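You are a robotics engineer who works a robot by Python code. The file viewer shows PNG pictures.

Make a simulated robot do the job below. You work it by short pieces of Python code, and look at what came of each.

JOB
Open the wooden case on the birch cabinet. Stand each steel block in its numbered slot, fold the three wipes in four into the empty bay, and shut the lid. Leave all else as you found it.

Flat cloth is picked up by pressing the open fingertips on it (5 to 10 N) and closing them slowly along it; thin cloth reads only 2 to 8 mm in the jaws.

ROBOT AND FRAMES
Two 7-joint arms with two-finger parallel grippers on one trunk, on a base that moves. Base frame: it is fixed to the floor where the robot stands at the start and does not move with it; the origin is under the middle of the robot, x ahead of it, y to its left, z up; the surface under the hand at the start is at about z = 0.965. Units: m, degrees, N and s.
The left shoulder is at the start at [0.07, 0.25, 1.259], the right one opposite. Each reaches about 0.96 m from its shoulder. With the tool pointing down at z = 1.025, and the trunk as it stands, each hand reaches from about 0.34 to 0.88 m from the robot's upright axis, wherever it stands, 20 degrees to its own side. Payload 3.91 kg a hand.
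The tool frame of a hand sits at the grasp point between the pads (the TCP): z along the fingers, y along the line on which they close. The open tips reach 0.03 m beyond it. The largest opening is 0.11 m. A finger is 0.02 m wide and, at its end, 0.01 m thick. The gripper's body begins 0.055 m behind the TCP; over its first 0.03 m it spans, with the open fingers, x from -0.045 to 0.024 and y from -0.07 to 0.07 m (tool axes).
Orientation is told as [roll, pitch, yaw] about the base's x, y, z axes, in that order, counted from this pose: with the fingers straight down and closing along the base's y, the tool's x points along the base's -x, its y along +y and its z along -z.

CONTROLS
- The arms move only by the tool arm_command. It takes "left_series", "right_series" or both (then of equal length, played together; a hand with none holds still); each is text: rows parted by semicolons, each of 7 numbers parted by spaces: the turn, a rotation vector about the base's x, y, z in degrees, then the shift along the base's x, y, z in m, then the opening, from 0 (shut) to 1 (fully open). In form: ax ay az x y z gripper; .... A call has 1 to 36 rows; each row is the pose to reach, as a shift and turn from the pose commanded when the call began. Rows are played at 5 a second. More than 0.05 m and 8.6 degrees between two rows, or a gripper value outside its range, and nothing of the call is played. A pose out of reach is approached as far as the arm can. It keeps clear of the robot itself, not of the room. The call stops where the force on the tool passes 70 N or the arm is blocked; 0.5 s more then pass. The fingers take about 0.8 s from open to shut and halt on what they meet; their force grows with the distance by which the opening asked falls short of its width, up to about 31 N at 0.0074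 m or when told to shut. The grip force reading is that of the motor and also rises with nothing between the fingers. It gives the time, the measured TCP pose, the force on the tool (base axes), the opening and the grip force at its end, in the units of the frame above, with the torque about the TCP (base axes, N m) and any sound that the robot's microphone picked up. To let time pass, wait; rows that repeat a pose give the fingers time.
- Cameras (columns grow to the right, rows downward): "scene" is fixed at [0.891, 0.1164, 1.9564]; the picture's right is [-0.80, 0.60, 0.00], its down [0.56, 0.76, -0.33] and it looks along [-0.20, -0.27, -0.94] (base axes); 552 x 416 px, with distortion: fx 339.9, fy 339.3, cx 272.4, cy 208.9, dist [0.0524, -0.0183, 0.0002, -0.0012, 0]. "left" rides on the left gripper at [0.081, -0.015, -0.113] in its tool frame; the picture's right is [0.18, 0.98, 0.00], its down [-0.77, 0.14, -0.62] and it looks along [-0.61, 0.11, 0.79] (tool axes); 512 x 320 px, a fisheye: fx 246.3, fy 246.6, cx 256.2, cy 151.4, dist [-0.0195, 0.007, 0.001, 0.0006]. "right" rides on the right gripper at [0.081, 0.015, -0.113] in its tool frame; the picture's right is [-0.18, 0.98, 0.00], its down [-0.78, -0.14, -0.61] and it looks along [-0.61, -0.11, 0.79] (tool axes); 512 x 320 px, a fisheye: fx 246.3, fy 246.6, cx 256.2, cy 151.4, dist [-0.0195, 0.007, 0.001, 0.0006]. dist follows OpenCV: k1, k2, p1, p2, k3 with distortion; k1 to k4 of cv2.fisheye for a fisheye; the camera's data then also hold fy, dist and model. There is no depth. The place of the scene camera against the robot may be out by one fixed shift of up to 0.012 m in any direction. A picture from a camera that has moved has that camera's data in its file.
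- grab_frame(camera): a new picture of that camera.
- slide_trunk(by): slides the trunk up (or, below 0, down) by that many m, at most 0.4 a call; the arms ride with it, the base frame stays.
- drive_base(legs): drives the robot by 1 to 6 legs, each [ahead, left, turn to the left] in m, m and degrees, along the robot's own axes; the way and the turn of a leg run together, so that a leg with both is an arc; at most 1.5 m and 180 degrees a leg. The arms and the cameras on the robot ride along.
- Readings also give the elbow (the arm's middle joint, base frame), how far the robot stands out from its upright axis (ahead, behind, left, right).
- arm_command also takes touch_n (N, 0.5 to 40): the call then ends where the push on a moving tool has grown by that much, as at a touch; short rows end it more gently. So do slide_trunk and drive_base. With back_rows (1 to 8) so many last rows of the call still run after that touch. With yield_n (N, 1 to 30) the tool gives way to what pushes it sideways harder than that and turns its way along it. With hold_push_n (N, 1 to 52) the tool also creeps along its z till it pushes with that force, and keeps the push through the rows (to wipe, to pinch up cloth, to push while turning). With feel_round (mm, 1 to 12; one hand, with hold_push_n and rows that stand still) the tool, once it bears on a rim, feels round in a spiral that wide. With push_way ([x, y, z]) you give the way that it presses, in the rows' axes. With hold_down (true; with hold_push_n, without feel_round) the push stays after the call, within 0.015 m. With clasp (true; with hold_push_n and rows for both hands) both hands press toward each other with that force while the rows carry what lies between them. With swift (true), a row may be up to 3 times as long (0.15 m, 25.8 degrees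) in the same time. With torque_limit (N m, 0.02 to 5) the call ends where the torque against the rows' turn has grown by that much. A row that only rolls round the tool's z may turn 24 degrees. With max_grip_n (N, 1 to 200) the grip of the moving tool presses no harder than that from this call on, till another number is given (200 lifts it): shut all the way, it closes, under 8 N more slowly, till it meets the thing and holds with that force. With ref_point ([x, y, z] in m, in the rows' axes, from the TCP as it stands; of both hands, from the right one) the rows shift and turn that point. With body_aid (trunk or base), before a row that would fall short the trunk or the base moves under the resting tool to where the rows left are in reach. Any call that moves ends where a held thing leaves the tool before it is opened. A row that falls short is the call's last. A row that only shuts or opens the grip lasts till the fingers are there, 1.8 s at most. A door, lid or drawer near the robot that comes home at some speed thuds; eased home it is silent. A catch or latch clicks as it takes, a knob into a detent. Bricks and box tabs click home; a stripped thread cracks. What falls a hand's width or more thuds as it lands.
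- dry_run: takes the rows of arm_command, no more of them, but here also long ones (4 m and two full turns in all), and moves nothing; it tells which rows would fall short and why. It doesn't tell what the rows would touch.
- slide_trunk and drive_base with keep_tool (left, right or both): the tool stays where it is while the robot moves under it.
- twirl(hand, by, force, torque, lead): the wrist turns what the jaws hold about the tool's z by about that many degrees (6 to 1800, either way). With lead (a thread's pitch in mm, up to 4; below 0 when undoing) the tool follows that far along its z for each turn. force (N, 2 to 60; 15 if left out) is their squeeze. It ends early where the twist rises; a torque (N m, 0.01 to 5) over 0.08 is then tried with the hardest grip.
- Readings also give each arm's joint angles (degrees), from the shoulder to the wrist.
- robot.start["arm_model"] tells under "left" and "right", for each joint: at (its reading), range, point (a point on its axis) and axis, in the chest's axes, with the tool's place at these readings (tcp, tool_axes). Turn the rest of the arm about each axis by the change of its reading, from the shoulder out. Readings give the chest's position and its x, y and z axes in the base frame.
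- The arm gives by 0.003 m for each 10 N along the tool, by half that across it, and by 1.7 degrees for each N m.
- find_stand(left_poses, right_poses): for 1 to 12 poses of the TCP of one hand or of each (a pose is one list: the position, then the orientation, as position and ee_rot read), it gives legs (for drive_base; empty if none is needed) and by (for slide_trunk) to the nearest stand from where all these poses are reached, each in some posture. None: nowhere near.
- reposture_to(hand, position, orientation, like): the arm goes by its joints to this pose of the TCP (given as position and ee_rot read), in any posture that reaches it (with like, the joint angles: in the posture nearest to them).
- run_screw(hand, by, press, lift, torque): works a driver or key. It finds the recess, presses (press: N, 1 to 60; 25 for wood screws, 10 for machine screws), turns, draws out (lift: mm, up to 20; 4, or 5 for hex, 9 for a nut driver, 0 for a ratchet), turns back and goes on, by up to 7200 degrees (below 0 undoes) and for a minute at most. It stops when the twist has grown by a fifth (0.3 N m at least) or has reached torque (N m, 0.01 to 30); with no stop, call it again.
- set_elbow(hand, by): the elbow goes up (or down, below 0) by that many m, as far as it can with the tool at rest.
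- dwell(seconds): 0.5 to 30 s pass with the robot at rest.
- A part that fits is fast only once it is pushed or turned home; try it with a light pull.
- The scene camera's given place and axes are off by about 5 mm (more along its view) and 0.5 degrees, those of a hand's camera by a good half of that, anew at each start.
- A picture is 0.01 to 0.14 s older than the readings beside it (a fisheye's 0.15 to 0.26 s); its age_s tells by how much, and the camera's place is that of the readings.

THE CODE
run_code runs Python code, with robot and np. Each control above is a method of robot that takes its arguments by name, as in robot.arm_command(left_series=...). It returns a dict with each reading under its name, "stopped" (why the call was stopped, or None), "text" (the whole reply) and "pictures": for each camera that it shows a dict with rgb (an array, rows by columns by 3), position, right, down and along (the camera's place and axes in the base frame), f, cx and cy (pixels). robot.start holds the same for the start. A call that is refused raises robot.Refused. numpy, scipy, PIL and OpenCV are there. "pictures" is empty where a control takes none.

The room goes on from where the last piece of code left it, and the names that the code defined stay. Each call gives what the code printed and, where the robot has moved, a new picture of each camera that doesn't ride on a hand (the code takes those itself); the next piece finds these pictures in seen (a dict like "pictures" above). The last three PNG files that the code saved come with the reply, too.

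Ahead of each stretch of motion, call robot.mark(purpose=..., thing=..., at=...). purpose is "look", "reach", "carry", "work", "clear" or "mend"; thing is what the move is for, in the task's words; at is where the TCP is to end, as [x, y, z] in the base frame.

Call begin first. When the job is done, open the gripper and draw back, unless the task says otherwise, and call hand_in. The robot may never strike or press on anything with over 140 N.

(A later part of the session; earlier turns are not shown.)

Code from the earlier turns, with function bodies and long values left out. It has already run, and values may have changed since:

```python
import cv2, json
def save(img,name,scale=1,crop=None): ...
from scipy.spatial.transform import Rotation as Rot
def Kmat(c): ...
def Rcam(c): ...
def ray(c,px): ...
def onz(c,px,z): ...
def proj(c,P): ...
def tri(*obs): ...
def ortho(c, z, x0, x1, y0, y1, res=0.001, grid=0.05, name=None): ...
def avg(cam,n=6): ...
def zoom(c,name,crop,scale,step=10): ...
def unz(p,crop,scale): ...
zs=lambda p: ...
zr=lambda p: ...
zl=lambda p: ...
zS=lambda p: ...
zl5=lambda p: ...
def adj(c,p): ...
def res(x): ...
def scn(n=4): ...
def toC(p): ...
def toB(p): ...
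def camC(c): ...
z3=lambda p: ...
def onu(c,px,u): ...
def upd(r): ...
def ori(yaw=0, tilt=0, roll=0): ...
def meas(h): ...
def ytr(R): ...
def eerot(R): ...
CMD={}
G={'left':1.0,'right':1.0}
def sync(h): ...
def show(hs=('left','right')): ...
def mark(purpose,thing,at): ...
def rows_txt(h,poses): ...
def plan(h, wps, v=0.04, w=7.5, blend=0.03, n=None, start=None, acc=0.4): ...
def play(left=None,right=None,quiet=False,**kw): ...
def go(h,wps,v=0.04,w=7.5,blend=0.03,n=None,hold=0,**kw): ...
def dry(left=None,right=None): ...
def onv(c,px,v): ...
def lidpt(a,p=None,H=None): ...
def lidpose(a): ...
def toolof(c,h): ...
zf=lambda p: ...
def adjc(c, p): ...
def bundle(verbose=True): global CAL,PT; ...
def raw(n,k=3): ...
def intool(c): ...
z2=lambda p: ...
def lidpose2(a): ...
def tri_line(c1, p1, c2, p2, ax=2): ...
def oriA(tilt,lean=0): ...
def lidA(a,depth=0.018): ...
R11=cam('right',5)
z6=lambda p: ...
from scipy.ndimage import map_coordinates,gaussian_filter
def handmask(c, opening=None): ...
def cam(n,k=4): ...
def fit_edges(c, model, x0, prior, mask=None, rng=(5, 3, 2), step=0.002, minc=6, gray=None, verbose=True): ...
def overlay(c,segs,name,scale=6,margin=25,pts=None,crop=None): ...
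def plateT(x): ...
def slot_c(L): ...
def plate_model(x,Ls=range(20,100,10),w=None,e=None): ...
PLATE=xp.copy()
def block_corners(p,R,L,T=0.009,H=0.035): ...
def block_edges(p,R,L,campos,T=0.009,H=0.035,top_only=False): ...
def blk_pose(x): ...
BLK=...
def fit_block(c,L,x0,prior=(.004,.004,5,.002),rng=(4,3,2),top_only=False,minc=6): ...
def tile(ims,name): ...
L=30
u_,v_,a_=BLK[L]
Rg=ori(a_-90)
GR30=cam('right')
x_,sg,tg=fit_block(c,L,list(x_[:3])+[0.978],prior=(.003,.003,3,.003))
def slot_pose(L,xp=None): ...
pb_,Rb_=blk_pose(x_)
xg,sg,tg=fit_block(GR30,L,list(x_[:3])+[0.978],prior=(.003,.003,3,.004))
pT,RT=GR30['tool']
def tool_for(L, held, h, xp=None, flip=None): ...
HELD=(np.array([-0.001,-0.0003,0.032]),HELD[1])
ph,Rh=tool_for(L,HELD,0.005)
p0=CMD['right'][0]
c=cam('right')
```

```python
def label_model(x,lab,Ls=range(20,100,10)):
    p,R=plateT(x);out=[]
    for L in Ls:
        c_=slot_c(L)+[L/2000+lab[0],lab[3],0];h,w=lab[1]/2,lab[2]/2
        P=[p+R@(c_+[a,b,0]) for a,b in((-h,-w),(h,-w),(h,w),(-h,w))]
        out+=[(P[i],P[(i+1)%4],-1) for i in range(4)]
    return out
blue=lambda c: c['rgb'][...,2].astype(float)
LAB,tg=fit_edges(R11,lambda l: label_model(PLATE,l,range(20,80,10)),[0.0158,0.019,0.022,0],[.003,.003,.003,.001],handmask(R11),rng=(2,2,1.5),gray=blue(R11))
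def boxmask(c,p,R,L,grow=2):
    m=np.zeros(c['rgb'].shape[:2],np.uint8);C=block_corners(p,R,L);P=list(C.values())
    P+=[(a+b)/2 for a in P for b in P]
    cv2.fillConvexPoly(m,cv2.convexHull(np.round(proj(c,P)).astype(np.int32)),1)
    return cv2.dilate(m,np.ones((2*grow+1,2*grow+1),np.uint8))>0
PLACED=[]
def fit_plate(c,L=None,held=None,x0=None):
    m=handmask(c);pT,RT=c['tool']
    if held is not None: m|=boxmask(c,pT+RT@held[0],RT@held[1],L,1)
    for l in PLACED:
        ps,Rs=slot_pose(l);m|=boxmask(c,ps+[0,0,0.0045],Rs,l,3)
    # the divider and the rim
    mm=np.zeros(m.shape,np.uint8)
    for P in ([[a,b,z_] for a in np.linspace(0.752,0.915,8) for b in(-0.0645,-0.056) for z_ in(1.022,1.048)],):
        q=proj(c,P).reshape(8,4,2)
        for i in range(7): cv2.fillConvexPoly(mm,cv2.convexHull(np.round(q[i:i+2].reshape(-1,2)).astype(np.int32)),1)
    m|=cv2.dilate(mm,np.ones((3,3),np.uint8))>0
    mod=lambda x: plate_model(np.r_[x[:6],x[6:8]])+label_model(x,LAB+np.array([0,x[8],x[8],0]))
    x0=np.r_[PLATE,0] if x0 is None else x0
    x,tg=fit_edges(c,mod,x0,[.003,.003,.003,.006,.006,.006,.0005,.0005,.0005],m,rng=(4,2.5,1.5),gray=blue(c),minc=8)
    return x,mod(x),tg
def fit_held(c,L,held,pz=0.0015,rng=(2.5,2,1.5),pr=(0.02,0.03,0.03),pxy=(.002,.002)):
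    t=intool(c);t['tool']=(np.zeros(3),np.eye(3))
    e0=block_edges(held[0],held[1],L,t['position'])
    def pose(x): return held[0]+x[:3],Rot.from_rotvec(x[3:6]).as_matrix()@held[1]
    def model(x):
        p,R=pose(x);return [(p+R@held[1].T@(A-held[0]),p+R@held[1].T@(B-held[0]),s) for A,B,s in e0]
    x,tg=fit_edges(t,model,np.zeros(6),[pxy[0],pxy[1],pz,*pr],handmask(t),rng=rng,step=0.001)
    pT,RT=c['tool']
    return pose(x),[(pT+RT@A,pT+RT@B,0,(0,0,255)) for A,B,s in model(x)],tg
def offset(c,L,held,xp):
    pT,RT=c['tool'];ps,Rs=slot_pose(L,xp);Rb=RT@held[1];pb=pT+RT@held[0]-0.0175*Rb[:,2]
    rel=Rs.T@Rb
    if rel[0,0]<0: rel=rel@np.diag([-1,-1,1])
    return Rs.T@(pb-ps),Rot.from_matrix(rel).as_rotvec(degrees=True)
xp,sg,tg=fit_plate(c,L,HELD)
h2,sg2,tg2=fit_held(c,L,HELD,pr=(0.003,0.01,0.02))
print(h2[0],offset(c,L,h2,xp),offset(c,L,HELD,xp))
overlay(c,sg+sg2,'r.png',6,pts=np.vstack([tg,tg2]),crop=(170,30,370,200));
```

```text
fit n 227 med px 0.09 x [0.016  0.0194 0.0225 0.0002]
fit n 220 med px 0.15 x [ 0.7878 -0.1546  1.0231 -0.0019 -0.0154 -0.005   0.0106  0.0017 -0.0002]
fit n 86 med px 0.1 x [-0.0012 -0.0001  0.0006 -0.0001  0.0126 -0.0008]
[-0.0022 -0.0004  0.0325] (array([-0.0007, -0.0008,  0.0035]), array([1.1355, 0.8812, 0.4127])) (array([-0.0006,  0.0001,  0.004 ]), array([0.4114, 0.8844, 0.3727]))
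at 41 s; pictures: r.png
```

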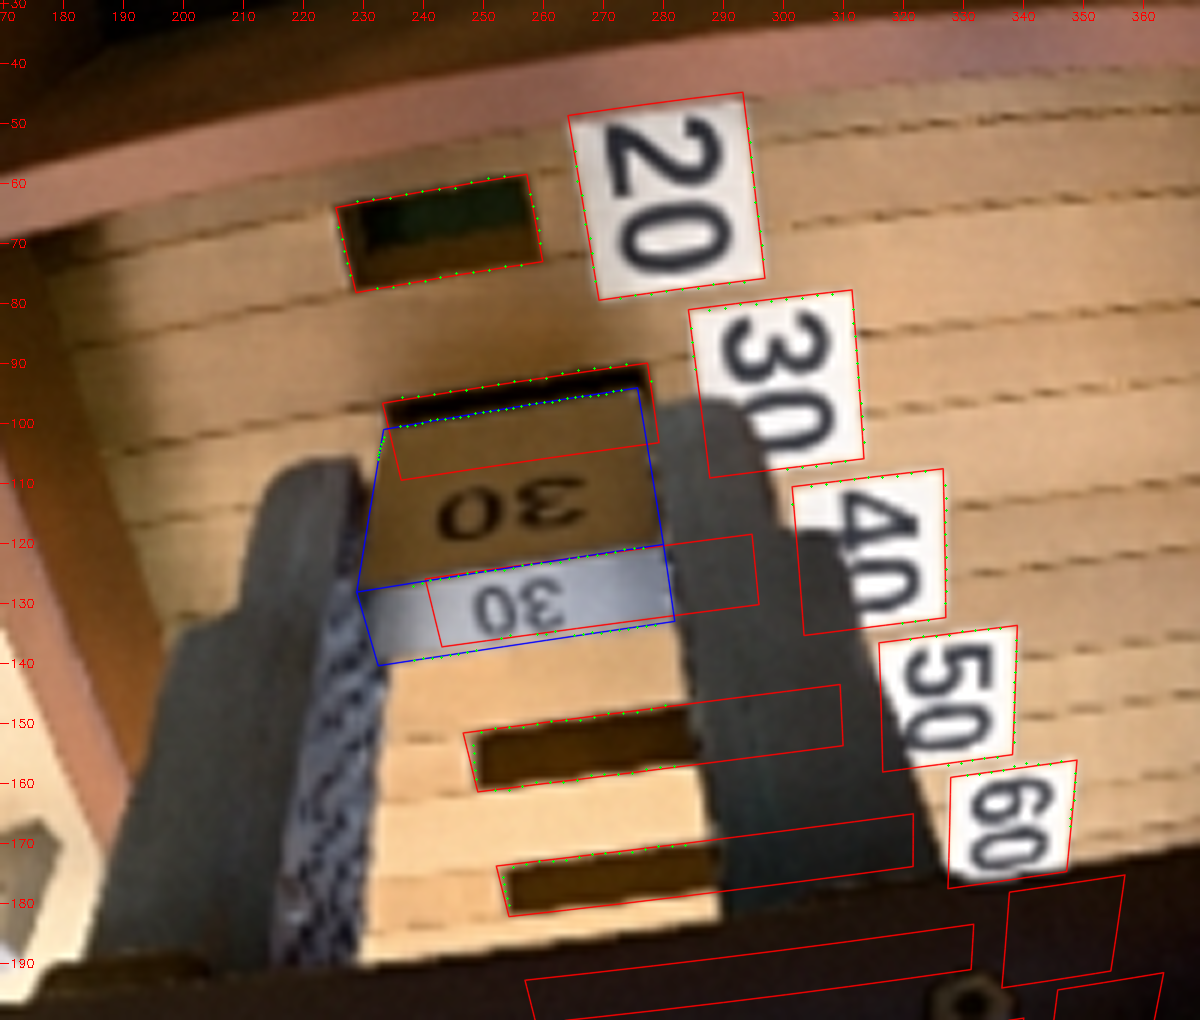

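```python
HELD=h2
def insert(c,L,held,xp,depth=0.016,tn=4):
    d,a=offset(c,L,held,xp);p,R=CMD['right']
    Rz=Rot.from_euler('z',-a[2] if abs(a[2])>0.15 else 0,degrees=True).as_matrix()
    pb=R@held[0];p1=p+pb-Rz@pb-np.array([d[0],d[1],0]);R1=Rz@R
    zs_=[min(d[2]-0.002,0.0015)]+list(np.arange(d[2]-0.001,d[2]+depth+0.001,0.004))
    z0=meas('right')[0][2]
    r=play(right=[(p1-[0,0,z_],R1,G['right']) for z_ in zs_],touch_n=tn)
    print('sunk below plate top',z0-meas('right')[0][2]-d[2])
    return r
insert(c,L,HELD,xp)
c=cam('right');zoom(c,'r.png',(170,30,370,200),5);
```

```text
right p [ 0.8041 -0.1033  1.0581] ytr [-90.4  -0.3  -0.2] F [-0.  -0.8 -0.4] T [-0.04  0.04  0.01] open 0.0291 gf 31.4 q [101.9, 58.6, -107.6, 96.1, -84.4, 81.9, -53.7] elb [ 0.49 -0.3   1.3 ]
  t 42.6 stopped None ["right joints allow a turn about the tool's z of: [220.0, -110.0]"]
sunk below plate top 0.015143172997491806
at 43 s; pictures: scene, r.png
```

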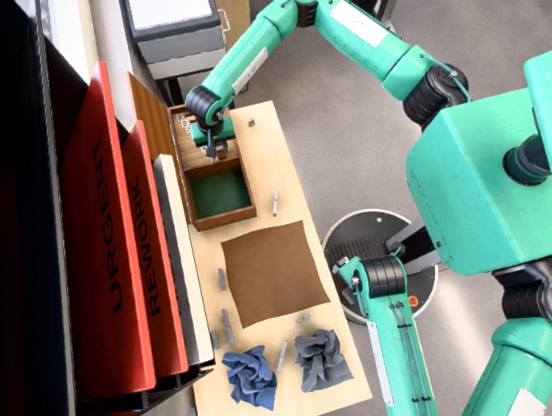

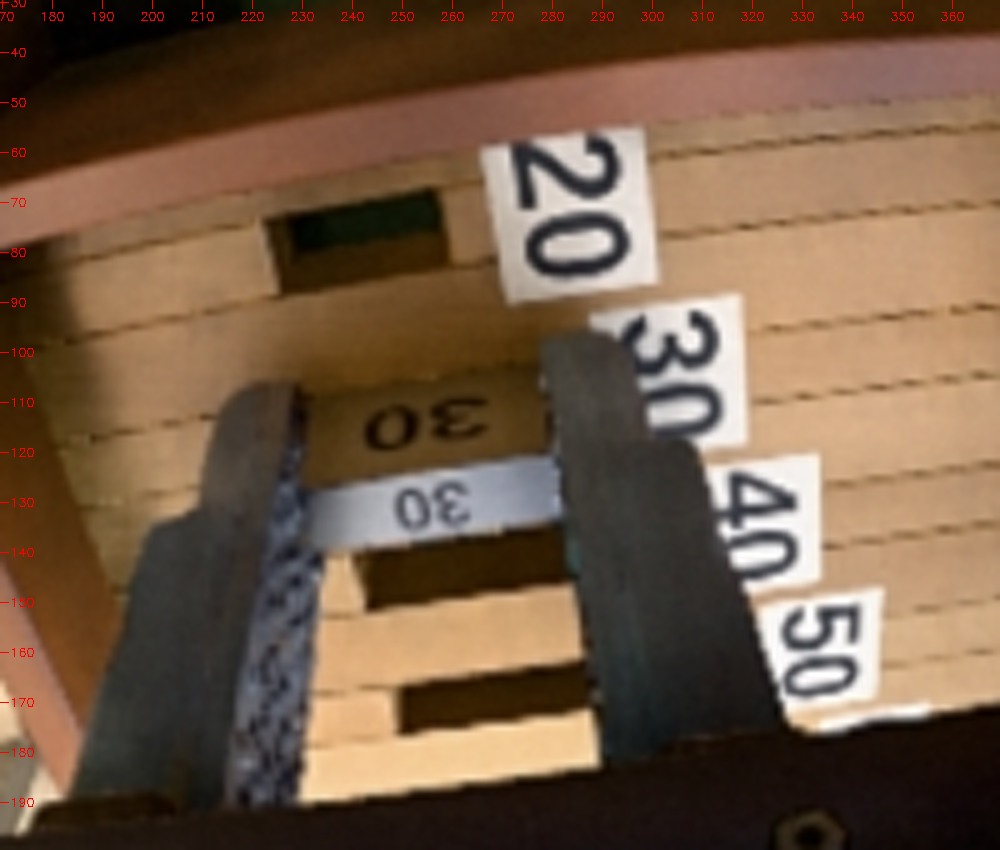

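```python
p,R=CMD['right'];z0=meas('right')[0][2]
r=play(right=[(p-[0,0,d],R,0) for d in (0.0015,0.003,0.0045)],touch_n=3)
print(z0-meas('right')[0][2])
c=cam('right');PLACED=[30]
xp2,sg,tg=fit_plate(c,L,HELD);h3,sg2,tg2=fit_held(c,L,HELD,pr=(0.003,0.01,0.02));print(h3[0],offset(c,L,HELD,xp2))
PLACED=[]
```

```text
right p [ 0.8049 -0.1031  1.0568] ytr [-90.4  -0.3  -0.2] F [-0.4 -1.4  0.3] T [-0.07  0.04  0.02] open 0.0291 gf 30.5 q [101.7, 58.5, -107.5, 95.9, -84.4, 81.8, -53.8] elb [ 0.49 -0.3   1.3 ]
  t 43.8 stopped stopped in row 3 (right hand): the force on the tool changed by as much as was asked; the commanded pose now lies on the row's line, as far along as the tool got ["right joints allow a turn about the tool's z of: [220.0, -110.0]", "stopped in row 3 (right hand): the force on the tool changed by as much as was asked; the commanded pose now lies on the row's line, as far along as the tool got"]
0.0013000000000000789
fit n 165 med px 0.15 x [ 0.7886 -0.1544  1.0233 -0.001  -0.0166 -0.005   0.0106  0.0018 -0.0002]
fit n 45 med px 0.16 x [ 0.0117 -0.0021 -0.0201  0.0004 -0.0216  0.0002]
[ 0.0095 -0.0025  0.0124] (array([-0.0003, -0.0002, -0.0168]), array([ 0.9774,  1.0457, -0.0899]))
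at 44 s; pictures: scene
```

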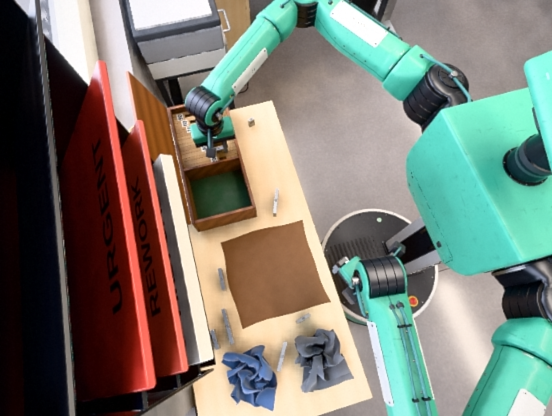

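```python
PLATE0=PLATE.copy();PLATE=np.r_[0.7880,-0.1545,1.0231,0,0,-0.002,0.0106,0.0017]
PLACED=[30]
def release(L):
    p,R=CMD['right'];mark('clear','steel block %d'%L,p+[0,0,0.05])
    g=min(1,(L/1000+0.010)/0.11)
    return [(p,R,g)]
def grasp_pose(L,x,tilt=0,mode='len',yawref=None,zt=0.9965,depth=0.0145):
    yaw=x[2]-90 if mode=='len' else x[2]
    if yawref is not None: yaw=(yaw-yawref+90)%180-90+yawref
    R=ori(yaw,tilt)
    return np.array([x[0],x[1],zt-depth*0.5])-(0.03-depth*0.5)*R[:,2],R
play(right=release(30),quiet=True)
L=20;pg,Rg=grasp_pose(L,BLK[L],yawref=-80);mark('reach','steel block 20',pg)
p0=CMD['right'][0];g=0.35
go('right',[((p0[0],p0[1],1.11),None,None,0.03),((0.70,-0.19,1.11),Rg,g),(pg+[0,0,0.045],Rg,g)],blend=0.025)
c=cam('right');x_,sg,tg=fit_block(c,L,BLK[L]+[0.978],prior=(.004,.004,5,.0007));overlay(c,sg,'r.png',8,30,tg);
```

```text
right p [ 0.6811 -0.2051  1.0569] ytr [-79.    0.1   0. ] F [0.2 0.2 0.3] T [-0.02  0.02  0.  ] open 0.04 gf 0.1 q [102.5, 82.1, -105.4, 111.3, -89.7, 86.5, -72.2] elb [ 0.34 -0.36  1.27]
  t 46.3 stopped None ["right joints allow a turn about the tool's z of: [240.0, -100.0]"]
fit n 93 med px 0.27 x [ 0.6783 -0.2071 10.8004  0.9742]
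at 46 s; pictures: scene, r.png
```

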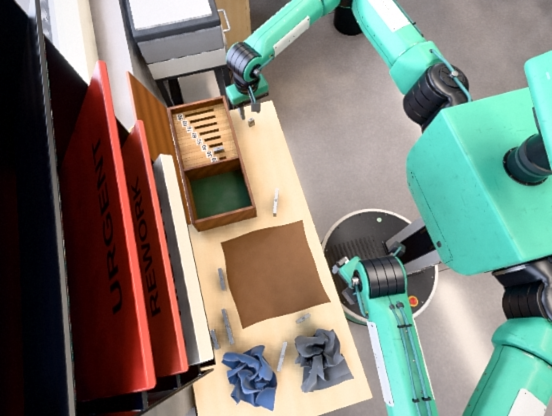

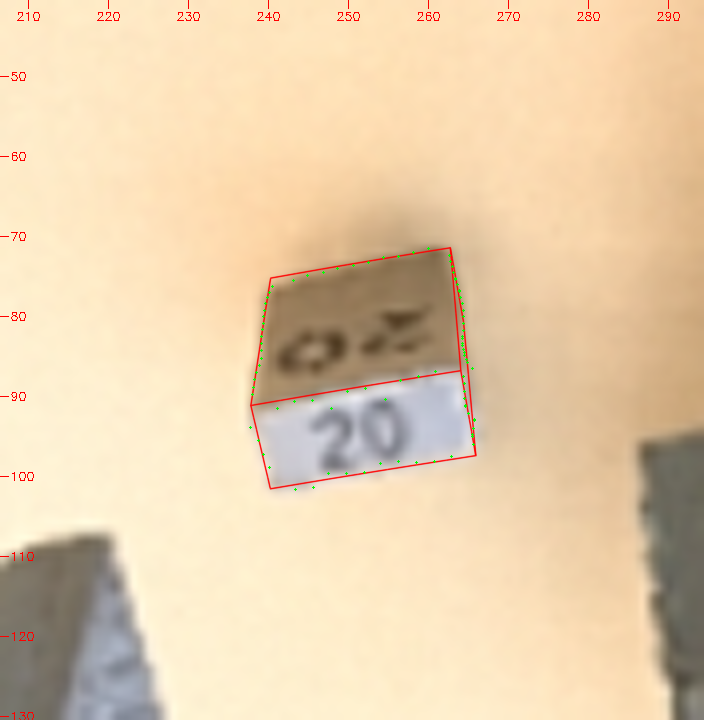

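```python
ZB=0.9785
def refine(L,name=None,x0=None):
    c=cam('right');x_,sg,tg=fit_block(c,L,list(x0 if x0 is not None else BLK[L])[:3]+[ZB],prior=(.004,.004,5,.00003))
    if name: overlay(c,sg,name,8,30,tg)
    return x_
def pick(L,x_,tilt=0,mode='len',yawref=None,g=None):
    pg,Rg=grasp_pose(L,x_,tilt,mode,yawref)
    e=meas('right')[0]-CMD['right'][0]
    go('right',[(pg-np.r_[e[:2],0],Rg,g)],v=0.03,quiet=True)
    c=cam('right');xg,sg,tg=fit_block(c,L,list(x_[:3])+[ZB],prior=(.003,.003,3,.00003))
    pT,RT=c['tool'];pb_,Rb_=blk_pose(xg);hp=RT.T@(pb_-pT);print('in tool before grip',hp);hp[1]=-0.0003
    go('right',[(None,None,0.0)],n=1)
    Rh=RT.T@Rb_
    if mode!='len':
        a=np.arctan2(Rh[1,0]*np.sign(Rh[0,0]),abs(Rh[0,0]));Rh=Rot.from_euler('z',-a*np.sign(1)).as_matrix()@Rh
    c=cam('right');h,sg,tg=fit_held(c,L,(hp,Rh),pz=0.0003,pr=(0.003,0.005,0.02),pxy=(.002,.0005));overlay(c,sg,'g.png',6,30,tg)
    print('held',h[0],Rot.from_matrix(h[1]@Rh.T).as_rotvec(degrees=True))
    return h
def hover(L,held):
    c=cam('right');xp,sg,tg=fit_plate(c,L,held)
    h2,sg2,tg2=fit_held(c,L,held,pz=0.0003,pr=(0.003,0.005,0.02),pxy=(.001,.0005))
    print('held',h2[0],'offset',offset(c,L,h2,xp),'| former',offset(c,L,held,xp))
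    overlay(c,sg+sg2,'r.png',5,pts=np.vstack([tg,tg2]),crop=(130,20,400,200))
    return c,h2,xp
x_=refine(20)
HELD=pick(20,x_,yawref=-80,g=0.32)
ph,Rh=tool_for(L,HELD,0.005);print(ph,ytr(Rh))
mark('carry','steel block 20',ph-[0,0,0.021])
p0=CMD['right'][0]
go('right',[((p0[0],p0[1],1.125),None,None),((ph[0],ph[1],1.125),Rh,None),(ph,Rh,None,0.025)],blend=0.03)
c,HELD,xp=hover(L,HELD)
```

```text
fit n 93 med px 0.35 x [ 0.6784 -0.2055  9.4618  0.9785]
fit n 88 med px 0.33 x [ 0.6802 -0.2068 14.3737  0.9785]
in tool before grip [-0.0014  0.0018  0.0334]
right p [ 0.6784 -0.2053  1.012 ] ytr [-80.3   0.1   0.2] F [ 0.1 -0.4  1.2] T [0.05 0.09 0.  ] open 0.0189 gf 30.8 q [102.4, 81.7, -112.3, 111.2, -92.3, 79.8, -70.6] elb [ 0.35 -0.36  1.27]
  t 48.1 stopped None ["right joints allow a turn about the tool's z of: [240.0, -100.0]"]
fit n 53 med px 0.14 x [ 0.0003 -0.0003  0.      0.      0.0054  0.0668]
held [-0.0012 -0.0006  0.0334] [0.0021 0.3072 3.8251]
[ 0.7994 -0.0782  1.079 ] [-90.962    0.2937  -0.2077]
right p [ 0.7992 -0.078   1.079 ] ytr [-90.7   0.1  -0.1] F [ 0.2 -0.2 -0.5] T [0.02 0.03 0.  ] open 0.0189 gf 31.4 q [103.3, 57.2, -106.3, 98.4, -83.8, 84.0, -49.6] elb [ 0.5  -0.3   1.31]
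  t 50.8 stopped None ["right joints allow a turn about the tool's z of: [220.0, -120.0]"]
fit n 125 med px 0.1 x [ 0.7886 -0.1554  1.0224 -0.001  -0.0103 -0.0057  0.0104  0.0015 -0.0002]
fit n 49 med px 0.15 x [ 0.0001  0.0002 -0.0001 -0.0002  0.0051  0.0044]
held [-0.0011 -0.0003  0.0333] offset (array([-0.0007,  0.0015,  0.0058]), array([0.5422, 0.4655, 0.222 ])) | former (array([-0.0009,  0.0013,  0.0057]), array([0.2537, 0.4788, 0.4753]))
at 51 s; pictures: scene, g.png, r.png
```

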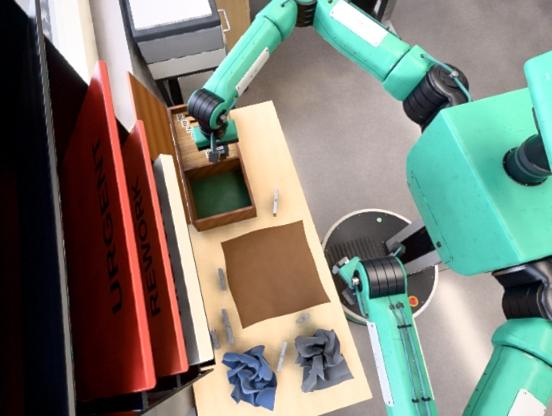

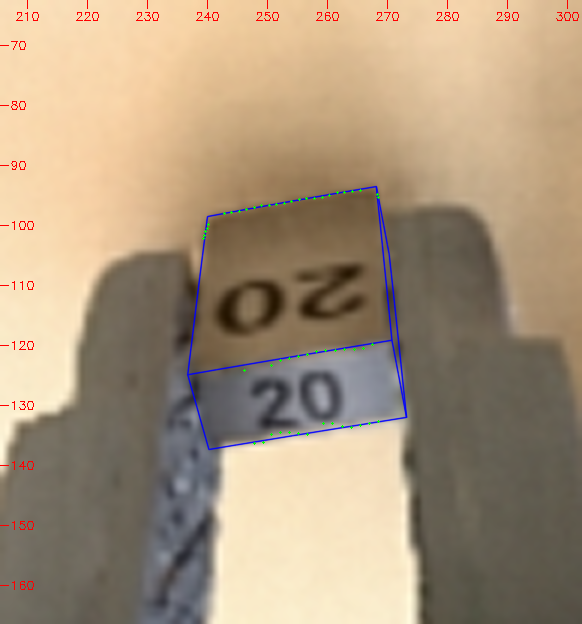

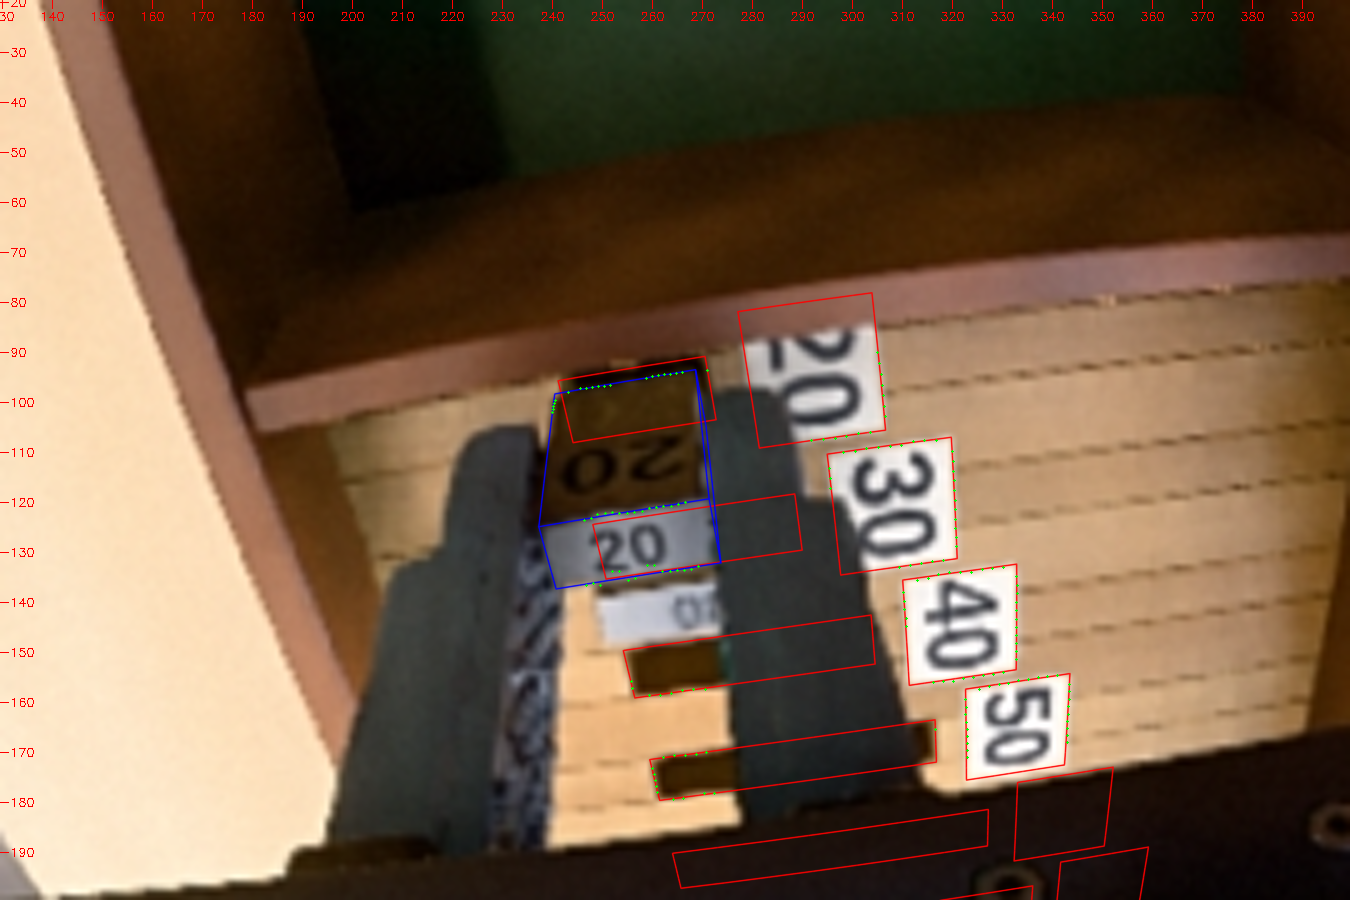

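```python
def insert(c,L,held,xp,depth=0.020,tn=3.5):
    d,a=offset(c,L,held,xp);p,R=CMD['right']
    Rz=Rot.from_euler('z',-a[2] if abs(a[2])>0.12 else 0,degrees=True).as_matrix()
    pb=R@held[0];p1=p+pb-Rz@pb-np.array([d[0],d[1],0]);R1=Rz@R
    hs=[min(d[2],max(0.003,d[2]-0.002)),0.001,-0.003,-0.008,-0.013,-0.0165,-0.0185,-depth]
    z0=meas('right')[0][2]
    r=play(right=[(p1-[0,0,d[2]-h_],R1,G['right']) for h_ in hs],touch_n=tn)
    s=z0-meas('right')[0][2]-d[2];print('sunk below plate top',s)
    return s
s=insert(c,L,HELD,xp)
c=cam('right');zoom(c,'r.png',(170,30,370,200),5);
```

```text
right p [ 0.7996 -0.0792  1.057 ] ytr [-91.2   0.1  -0.1] F [0.2 0.4 0.6] T [-0.01  0.06  0.01] open 0.0189 gf 30.4 q [101.1, 57.2, -106.7, 98.2, -85.2, 82.0, -49.2] elb [ 0.5 -0.3  1.3]
  t 52.9 stopped stopped in row 8 (right hand): the force on the tool changed by as much as was asked; the commanded pose now lies on the row's line, as far along as the tool got ["right joints allow a turn about the tool's z of: [220.0, -120.0]", "stopped in row 8 (right hand): the force on the tool changed by as much as was asked; the commanded pose now lies on the row's line, as far along as the tool got"]
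sunk below plate top 0.016181187058189432
at 53 s; pictures: scene, r.png
```

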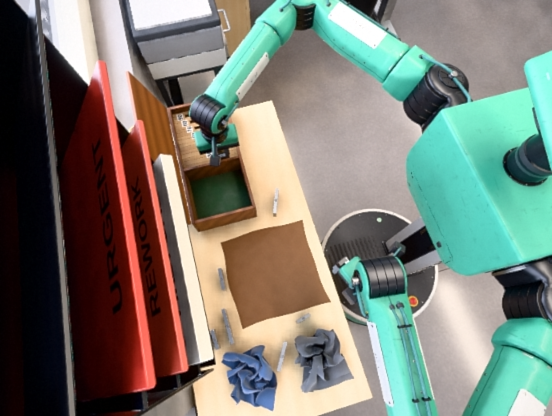

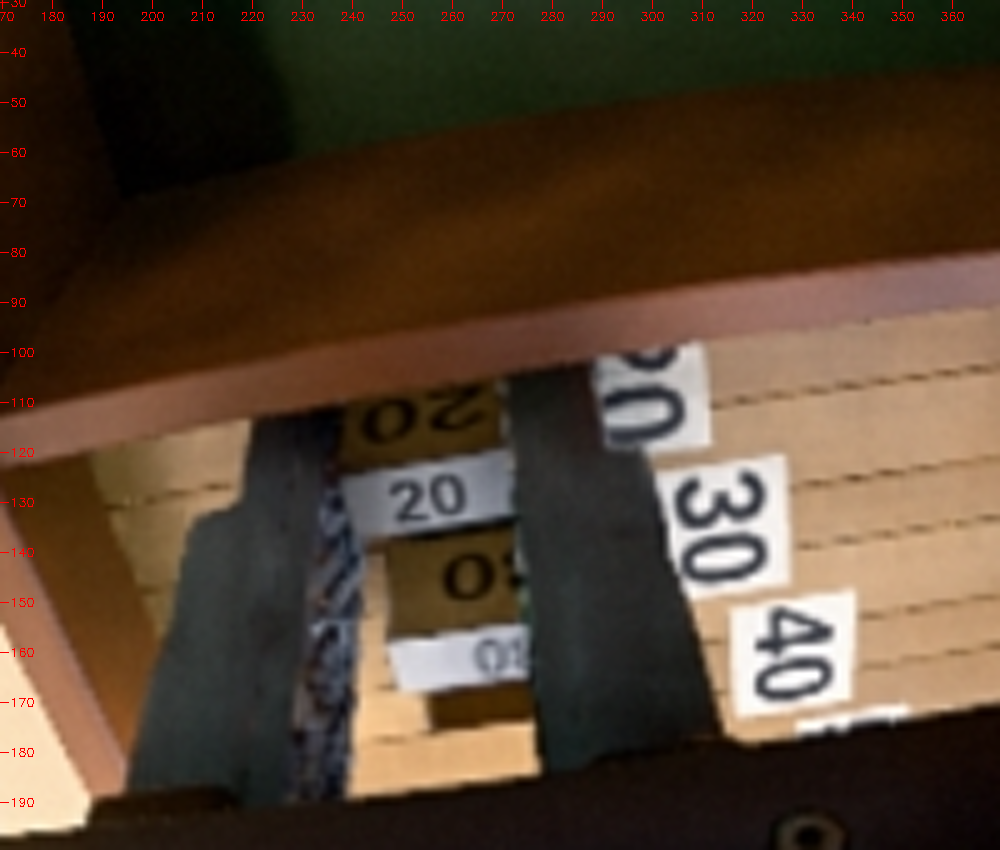

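```python
PLACED=[30,20]
def seg_d(p,a,b):
    a,b=np.array(a),np.array(b);t=np.clip((p-a)@(b-a)/((b-a)@(b-a)),0,1);return np.linalg.norm(p-a-t*(b-a))
def prism_d(P,poly,v0,v1):
    p=P[[0,2]];ins=cv2.pointPolygonTest(np.array(poly,np.float32)*1000,(float(p[0]*1000),float(p[1]*1000)),True)/1000
    dv=max(v0-P[1],P[1]-v1)
    return max(-ins,dv) if (ins>0 and dv<0) else np.hypot(max(-ins,0),max(dv,0))
OBST={'rack':([(1.04,1.12),(0.893,1.295),(0.87,1.41),(0.87,1.8),(1.04,1.8)],0.11,0.48),
      'wall':([(1.04,0),(1.04,2),(1.3,2),(1.3,0)],-0.03,2),
      'lid':([(0.925,1.05),(0.96,1.227),(0.97,1.225),(0.935,1.045)],-0.28,0.109),
      'case':([(0.745,0.96),(0.745,1.049),(0.926,1.049),(0.926,0.96)],-0.28,0.109),
      'top':([(0.588,0.5),(0.588,0.963),(1.023,0.963),(1.023,0.5)],-0.287,0.653)}
def hand_spheres(h,g=1):
    S=[((0,0,-0.19),0.068),((0,0,-0.15),0.048),((0.081,0.015 if h=='right' else -0.015,-0.113),0.028),((-0.045,0,-0.11),0.025)]
    S+=[((x_,y_,z_),0.004) for x_ in(-.043,.022) for y_ in(-.07,0,.07) for z_ in(-.057,)]
    S+=[((x_,y_,z_),0.012) for x_ in(-.022,.018) for y_ in(-.075,0,.075) for z_ in(-.09,-.125)]
    return S
def clear(h,path,extra=(),skip=()):
    best={}
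    for i,(p,R,g) in enumerate(path):
        for c_,r_ in hand_spheres(h)+list(extra):
            P=p+R@np.array(c_)
            for k,o in OBST.items():
                if k in skip: continue
                d=prism_d(P,*o)-r_
                if k not in best or d<best[k][0]: best[k]=(round(float(d),3),i,c_)
    print(h,len(path),'rows; clearance',{k:v for k,v in best.items() if v[0]<0.06})
    return min(v[0] for v in best.values())
L=90;pg,Rg=grasp_pose(L,BLK[L],15,yawref=0)
p0=CMD['right'][0]
pr=plan('right',[((p0[0],p0[1],1.115),None,0.3,0.03),((0.775,0.15,1.115),ori(-25,11),1.0),((0.83,0.36,1.085),Rg,1.0),(pg-0.045*Rg[:,2],Rg,1.0)],v=0.045,blend=0.05,start=(p0,CMD['right'][1],0.3))
pl=plan('left',[((0.56,0.70,1.14),ori(0),1.0)],v=0.04)
clear('right',pr);dry(left=pl+[pl[-1]]*(len(pr)-len(pl)),right=pr)
```

```text
right 19 rows; clearance {'rack': (0.014, 18, (0, 0, -0.19)), 'lid': (0.058, 0, (0.018, 0.075, -0.09))}
every row is in reach
at 53 s; pictures: scene
```

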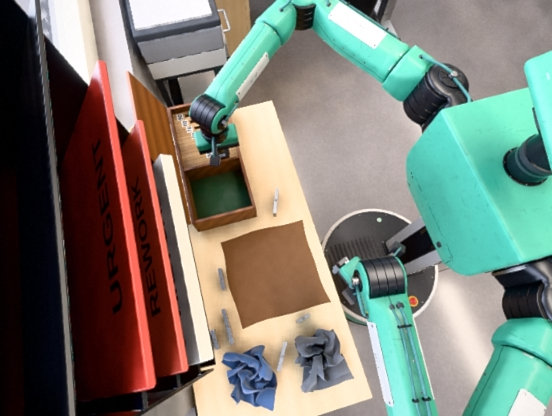

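```python
def grasp_pose(L,x,tilt=0,mode='len',yawref=None,zt=0.996,depth=None):
    depth=depth or (0.0145 if tilt==0 else 0.012)
    yaw=x[2]-90 if mode=='len' else x[2]
    if yawref is not None: yaw=(yaw-yawref+90)%180-90+yawref
    R=ori(yaw,tilt)
    return np.array([x[0],x[1],zt-depth*0.5])-(0.03-depth*0.5)*R[:,2],R
play(right=release(20),quiet=True)
pg,Rg=grasp_pose(L,BLK[L],20,yawref=0);mark('reach','steel block 90',pg)
p0=CMD['right'][0]
pr=plan('right',[((p0[0],p0[1],1.115),None,None,0.03),((0.775,0.15,1.115),ori(-25,14),1.0),((0.83,0.36,1.085),Rg,1.0),(pg-0.045*Rg[:,2],Rg,1.0)],v=0.045,blend=0.05)
pl=plan('left',[((0.56,0.70,1.14),ori(0),1.0)],v=0.04)
clear('right',pr);play(left=pl,right=pr)
x_=refine(90,'r.png')
c=cam('right');zoom(c,'r2.png',(0,0,512,220),3,20);LV=cam('left');zoom(LV,'l.png',(0,0,512,320),2,20);
```

```text
right 19 rows; clearance {'rack': (0.034, 18, (0, 0, -0.19)), 'lid': (0.058, 0, (0.018, 0.075, -0.09))}
left p [0.5589 0.7007 1.1401] ytr [-0.  -0.3 -0.2] F [0.1 0.1 0. ] T [-0.04  0.01  0.  ] open 0.11 gf 0.1 q [87.6, 93.0, -73.6, 134.4, 100.1, -99.8, 42.6] elb [0.27 0.93 1.27]
right p [0.8767 0.3893 1.0546] ytr [ 3.5 20.1  0. ] F [ 0.3 -0.1 -0.2] T [-0.    0.03  0.02] open 0.11 gf 0.2 q [96.0, 0.5, -102.6, 73.3, -100.1, 72.7, -107.7] elb [0.67 0.04 1.3 ]
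  t 58.2 stopped None ["left joints allow a turn about the tool's z of: [210.0, -130.0]", "right joints allow a turn about the tool's z of: [310.0, -60.0]"]
fit n 92 med px 0.44 x [  0.8991   0.3919 -86.728    0.9785]
at 58 s; pictures: scene, r.png, r2.png, l.png
```

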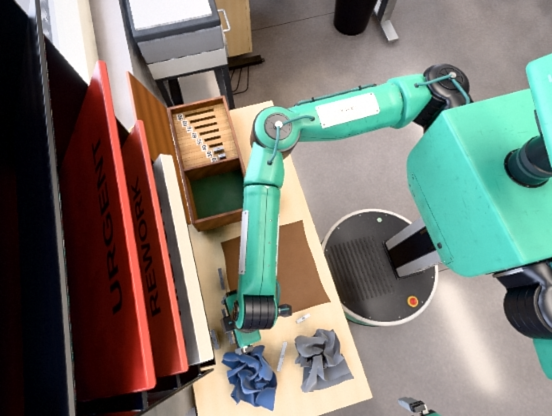

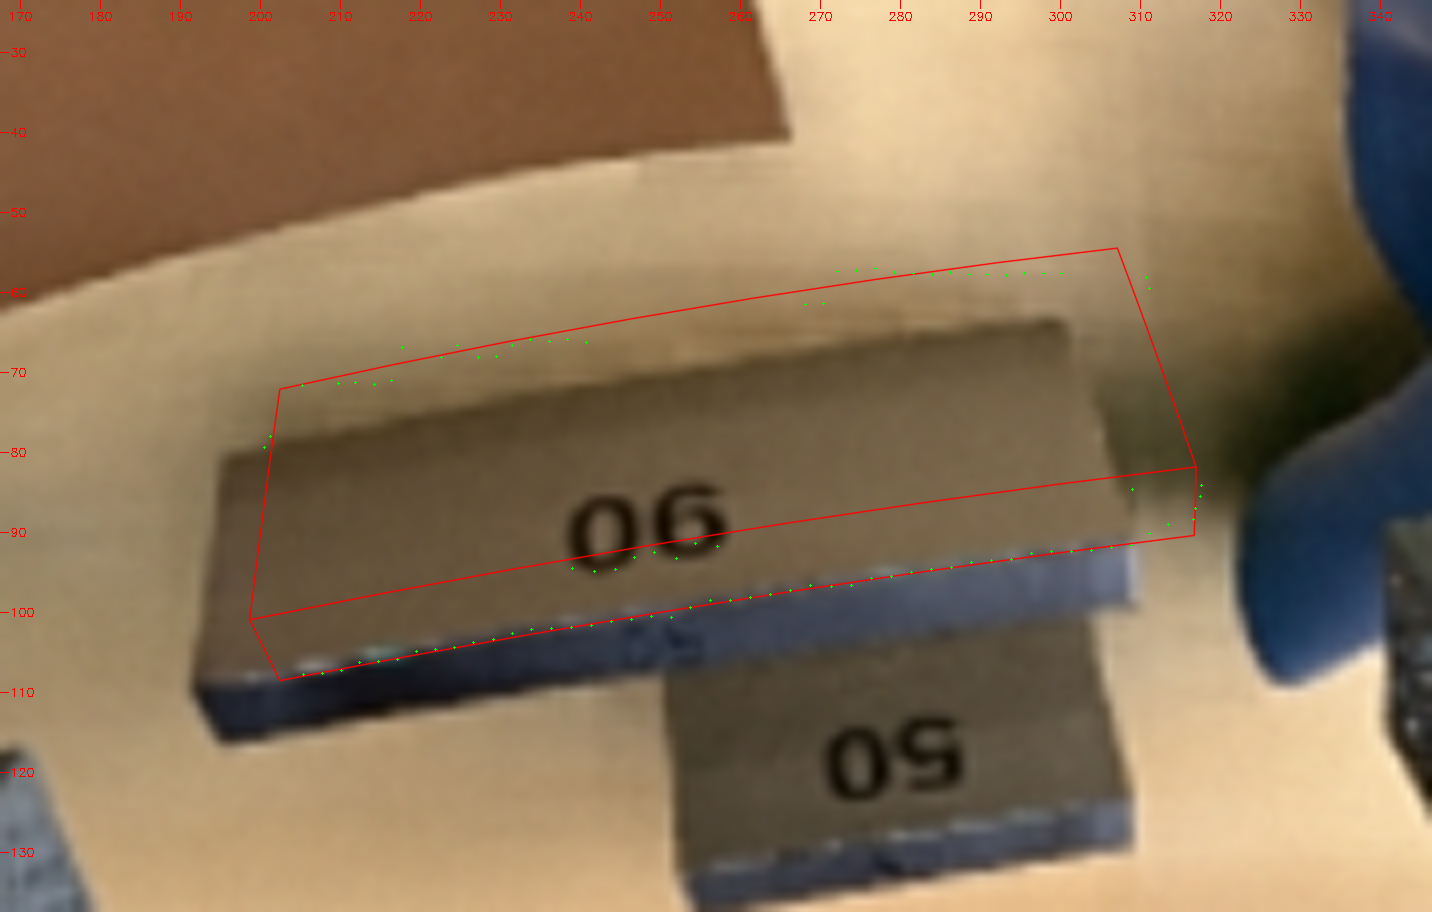

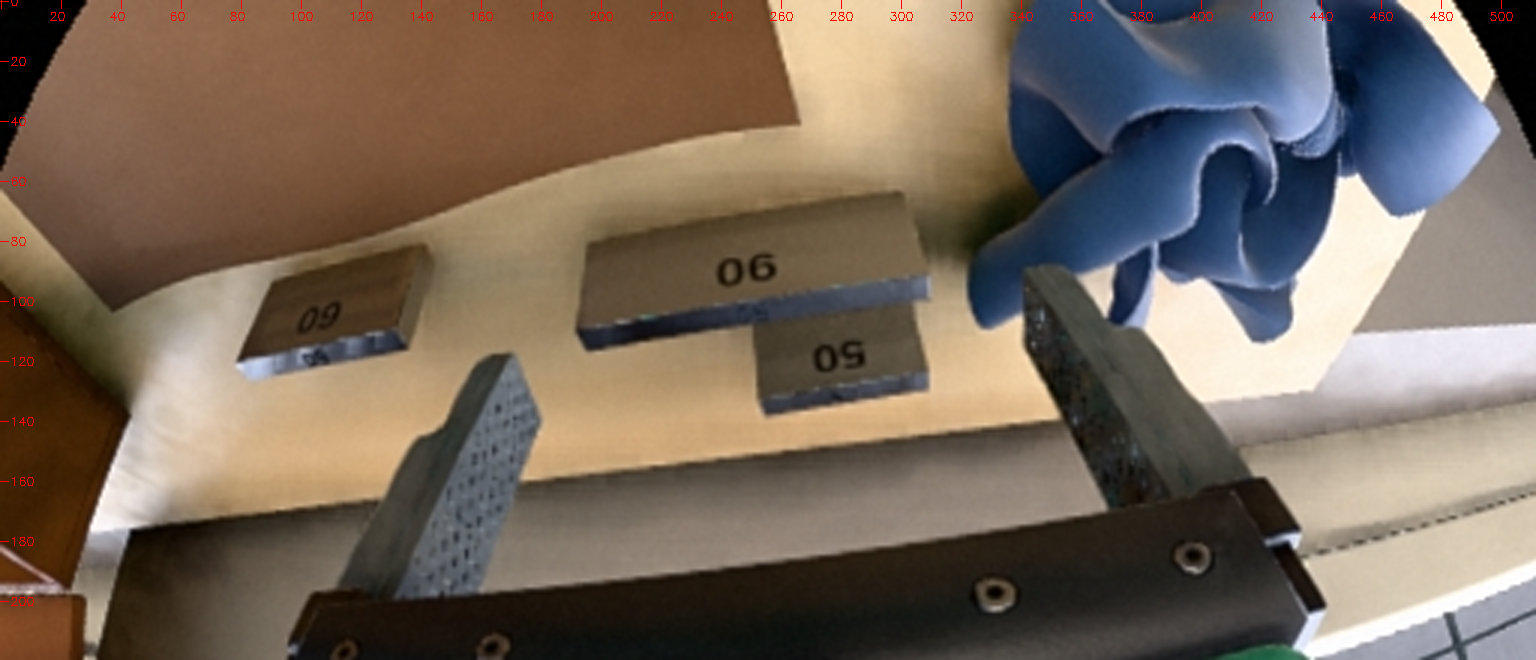

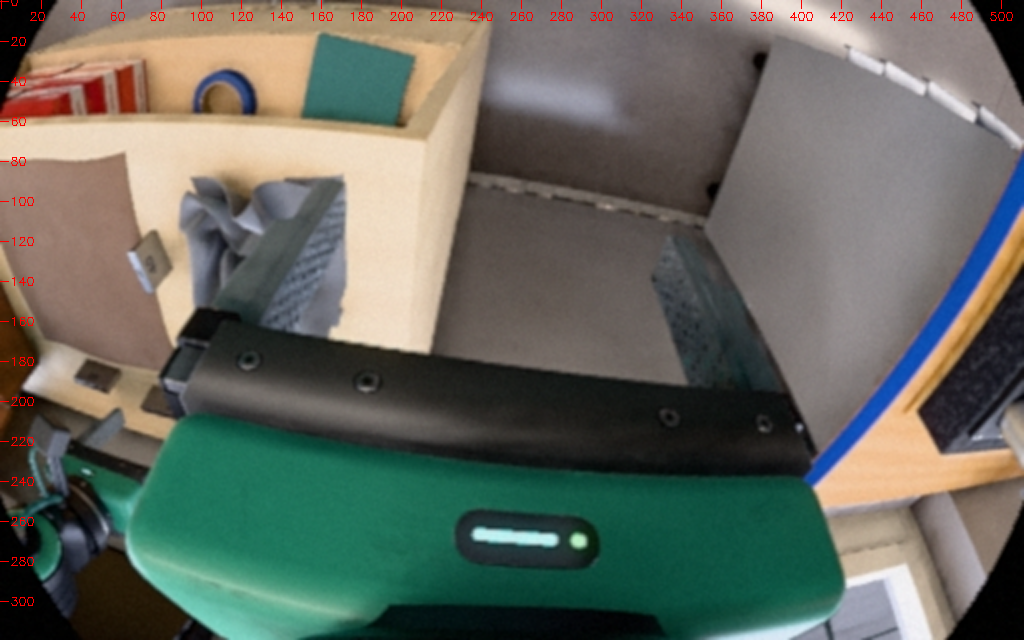

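```python
def coarse(c,L,x0,rng=0.012,da=(0,)):
    img=gaussian_filter(c['rgb'].astype(float),(0.8,0.8,0));gy,gx=np.gradient(img,axis=(0,1));m=handmask(c);best=(-1,None)
    for a in da:
        x1=np.array(x0,float);x1[2]+=a
        sg=block_edges(*blk_pose(x1),L,c['position'])
        P=np.vstack([np.linspace(A,B,max(3,int(np.linalg.norm(B-A)/0.003))) for A,B,s in sg]);D=np.vstack([np.tile(B-A,(max(3,int(np.linalg.norm(B-A)/0.003)),1)) for A,B,s in sg])
        d=proj(c,P+D*1e-3)-proj(c,P);d/=np.linalg.norm(d,axis=1)[:,None]
        for du in np.arange(-rng,rng+1e-6,0.001):
            for dv in np.arange(-rng,rng+1e-6,0.001):
                q=np.round(proj(c,P+[du,dv,0])).astype(int);i=np.clip(q[:,1],0,319);j=np.clip(q[:,0],0,511)
                g=np.linalg.norm(-gx[i,j]*d[:,1:2]+gy[i,j]*d[:,0:1],axis=1)*(~m[i,j]);s=np.sqrt(g).sum()
                if s>best[0]: best=(s,x1+[du,dv,0,0])
    return best[1]
def refine(L,name=None,x0=None,c=None,zfree=False):
    c=c or cam('right');x1=coarse(c,L,list(x0 if x0 is not None else BLK[L])[:3]+[ZB],da=(-3,0,3))
    x_,sg,tg=fit_block(c,L,x1,prior=(.004,.004,5,.003 if zfree else .00003),rng=(2.5,2,1.5))
    if name: overlay(c,sg,name,8,30,tg)
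    return x_
x_=refine(90,'r.png',c=c,zfree=True);x_=refine(90,None,c=c)
x60=refine(60,'r2.png',c=c,zfree=True);x60=refine(60,None,c=c);x50=refine(50,None,x0=[0.939+0.007,0.413-0.005,-87.5],c=c)
print('cloth edge',[onz(c,z3(p),0.995) for p in [(968,280),(985,328)]])
```

```text
fit n 173 med px 0.24 x [  0.9037   0.385  -87.2162   0.9827]
fit n 159 med px 0.38 x [  0.9079   0.383  -87.0745   0.9785]
fit n 148 med px 0.16 x [ 0.8925  0.2611 87.9876  0.9823]
fit n 145 med px 0.31 x [ 0.8959  0.2585 87.9335  0.9785]
fit n 76 med px 0.21 x [  0.9486   0.4074 -85.037    0.9785]
cloth edge [array([0.9054, 0.4422, 0.995 ]), array([0.9254, 0.4493, 0.995 ])]
at 58 s; pictures: r.png, r2.png
```

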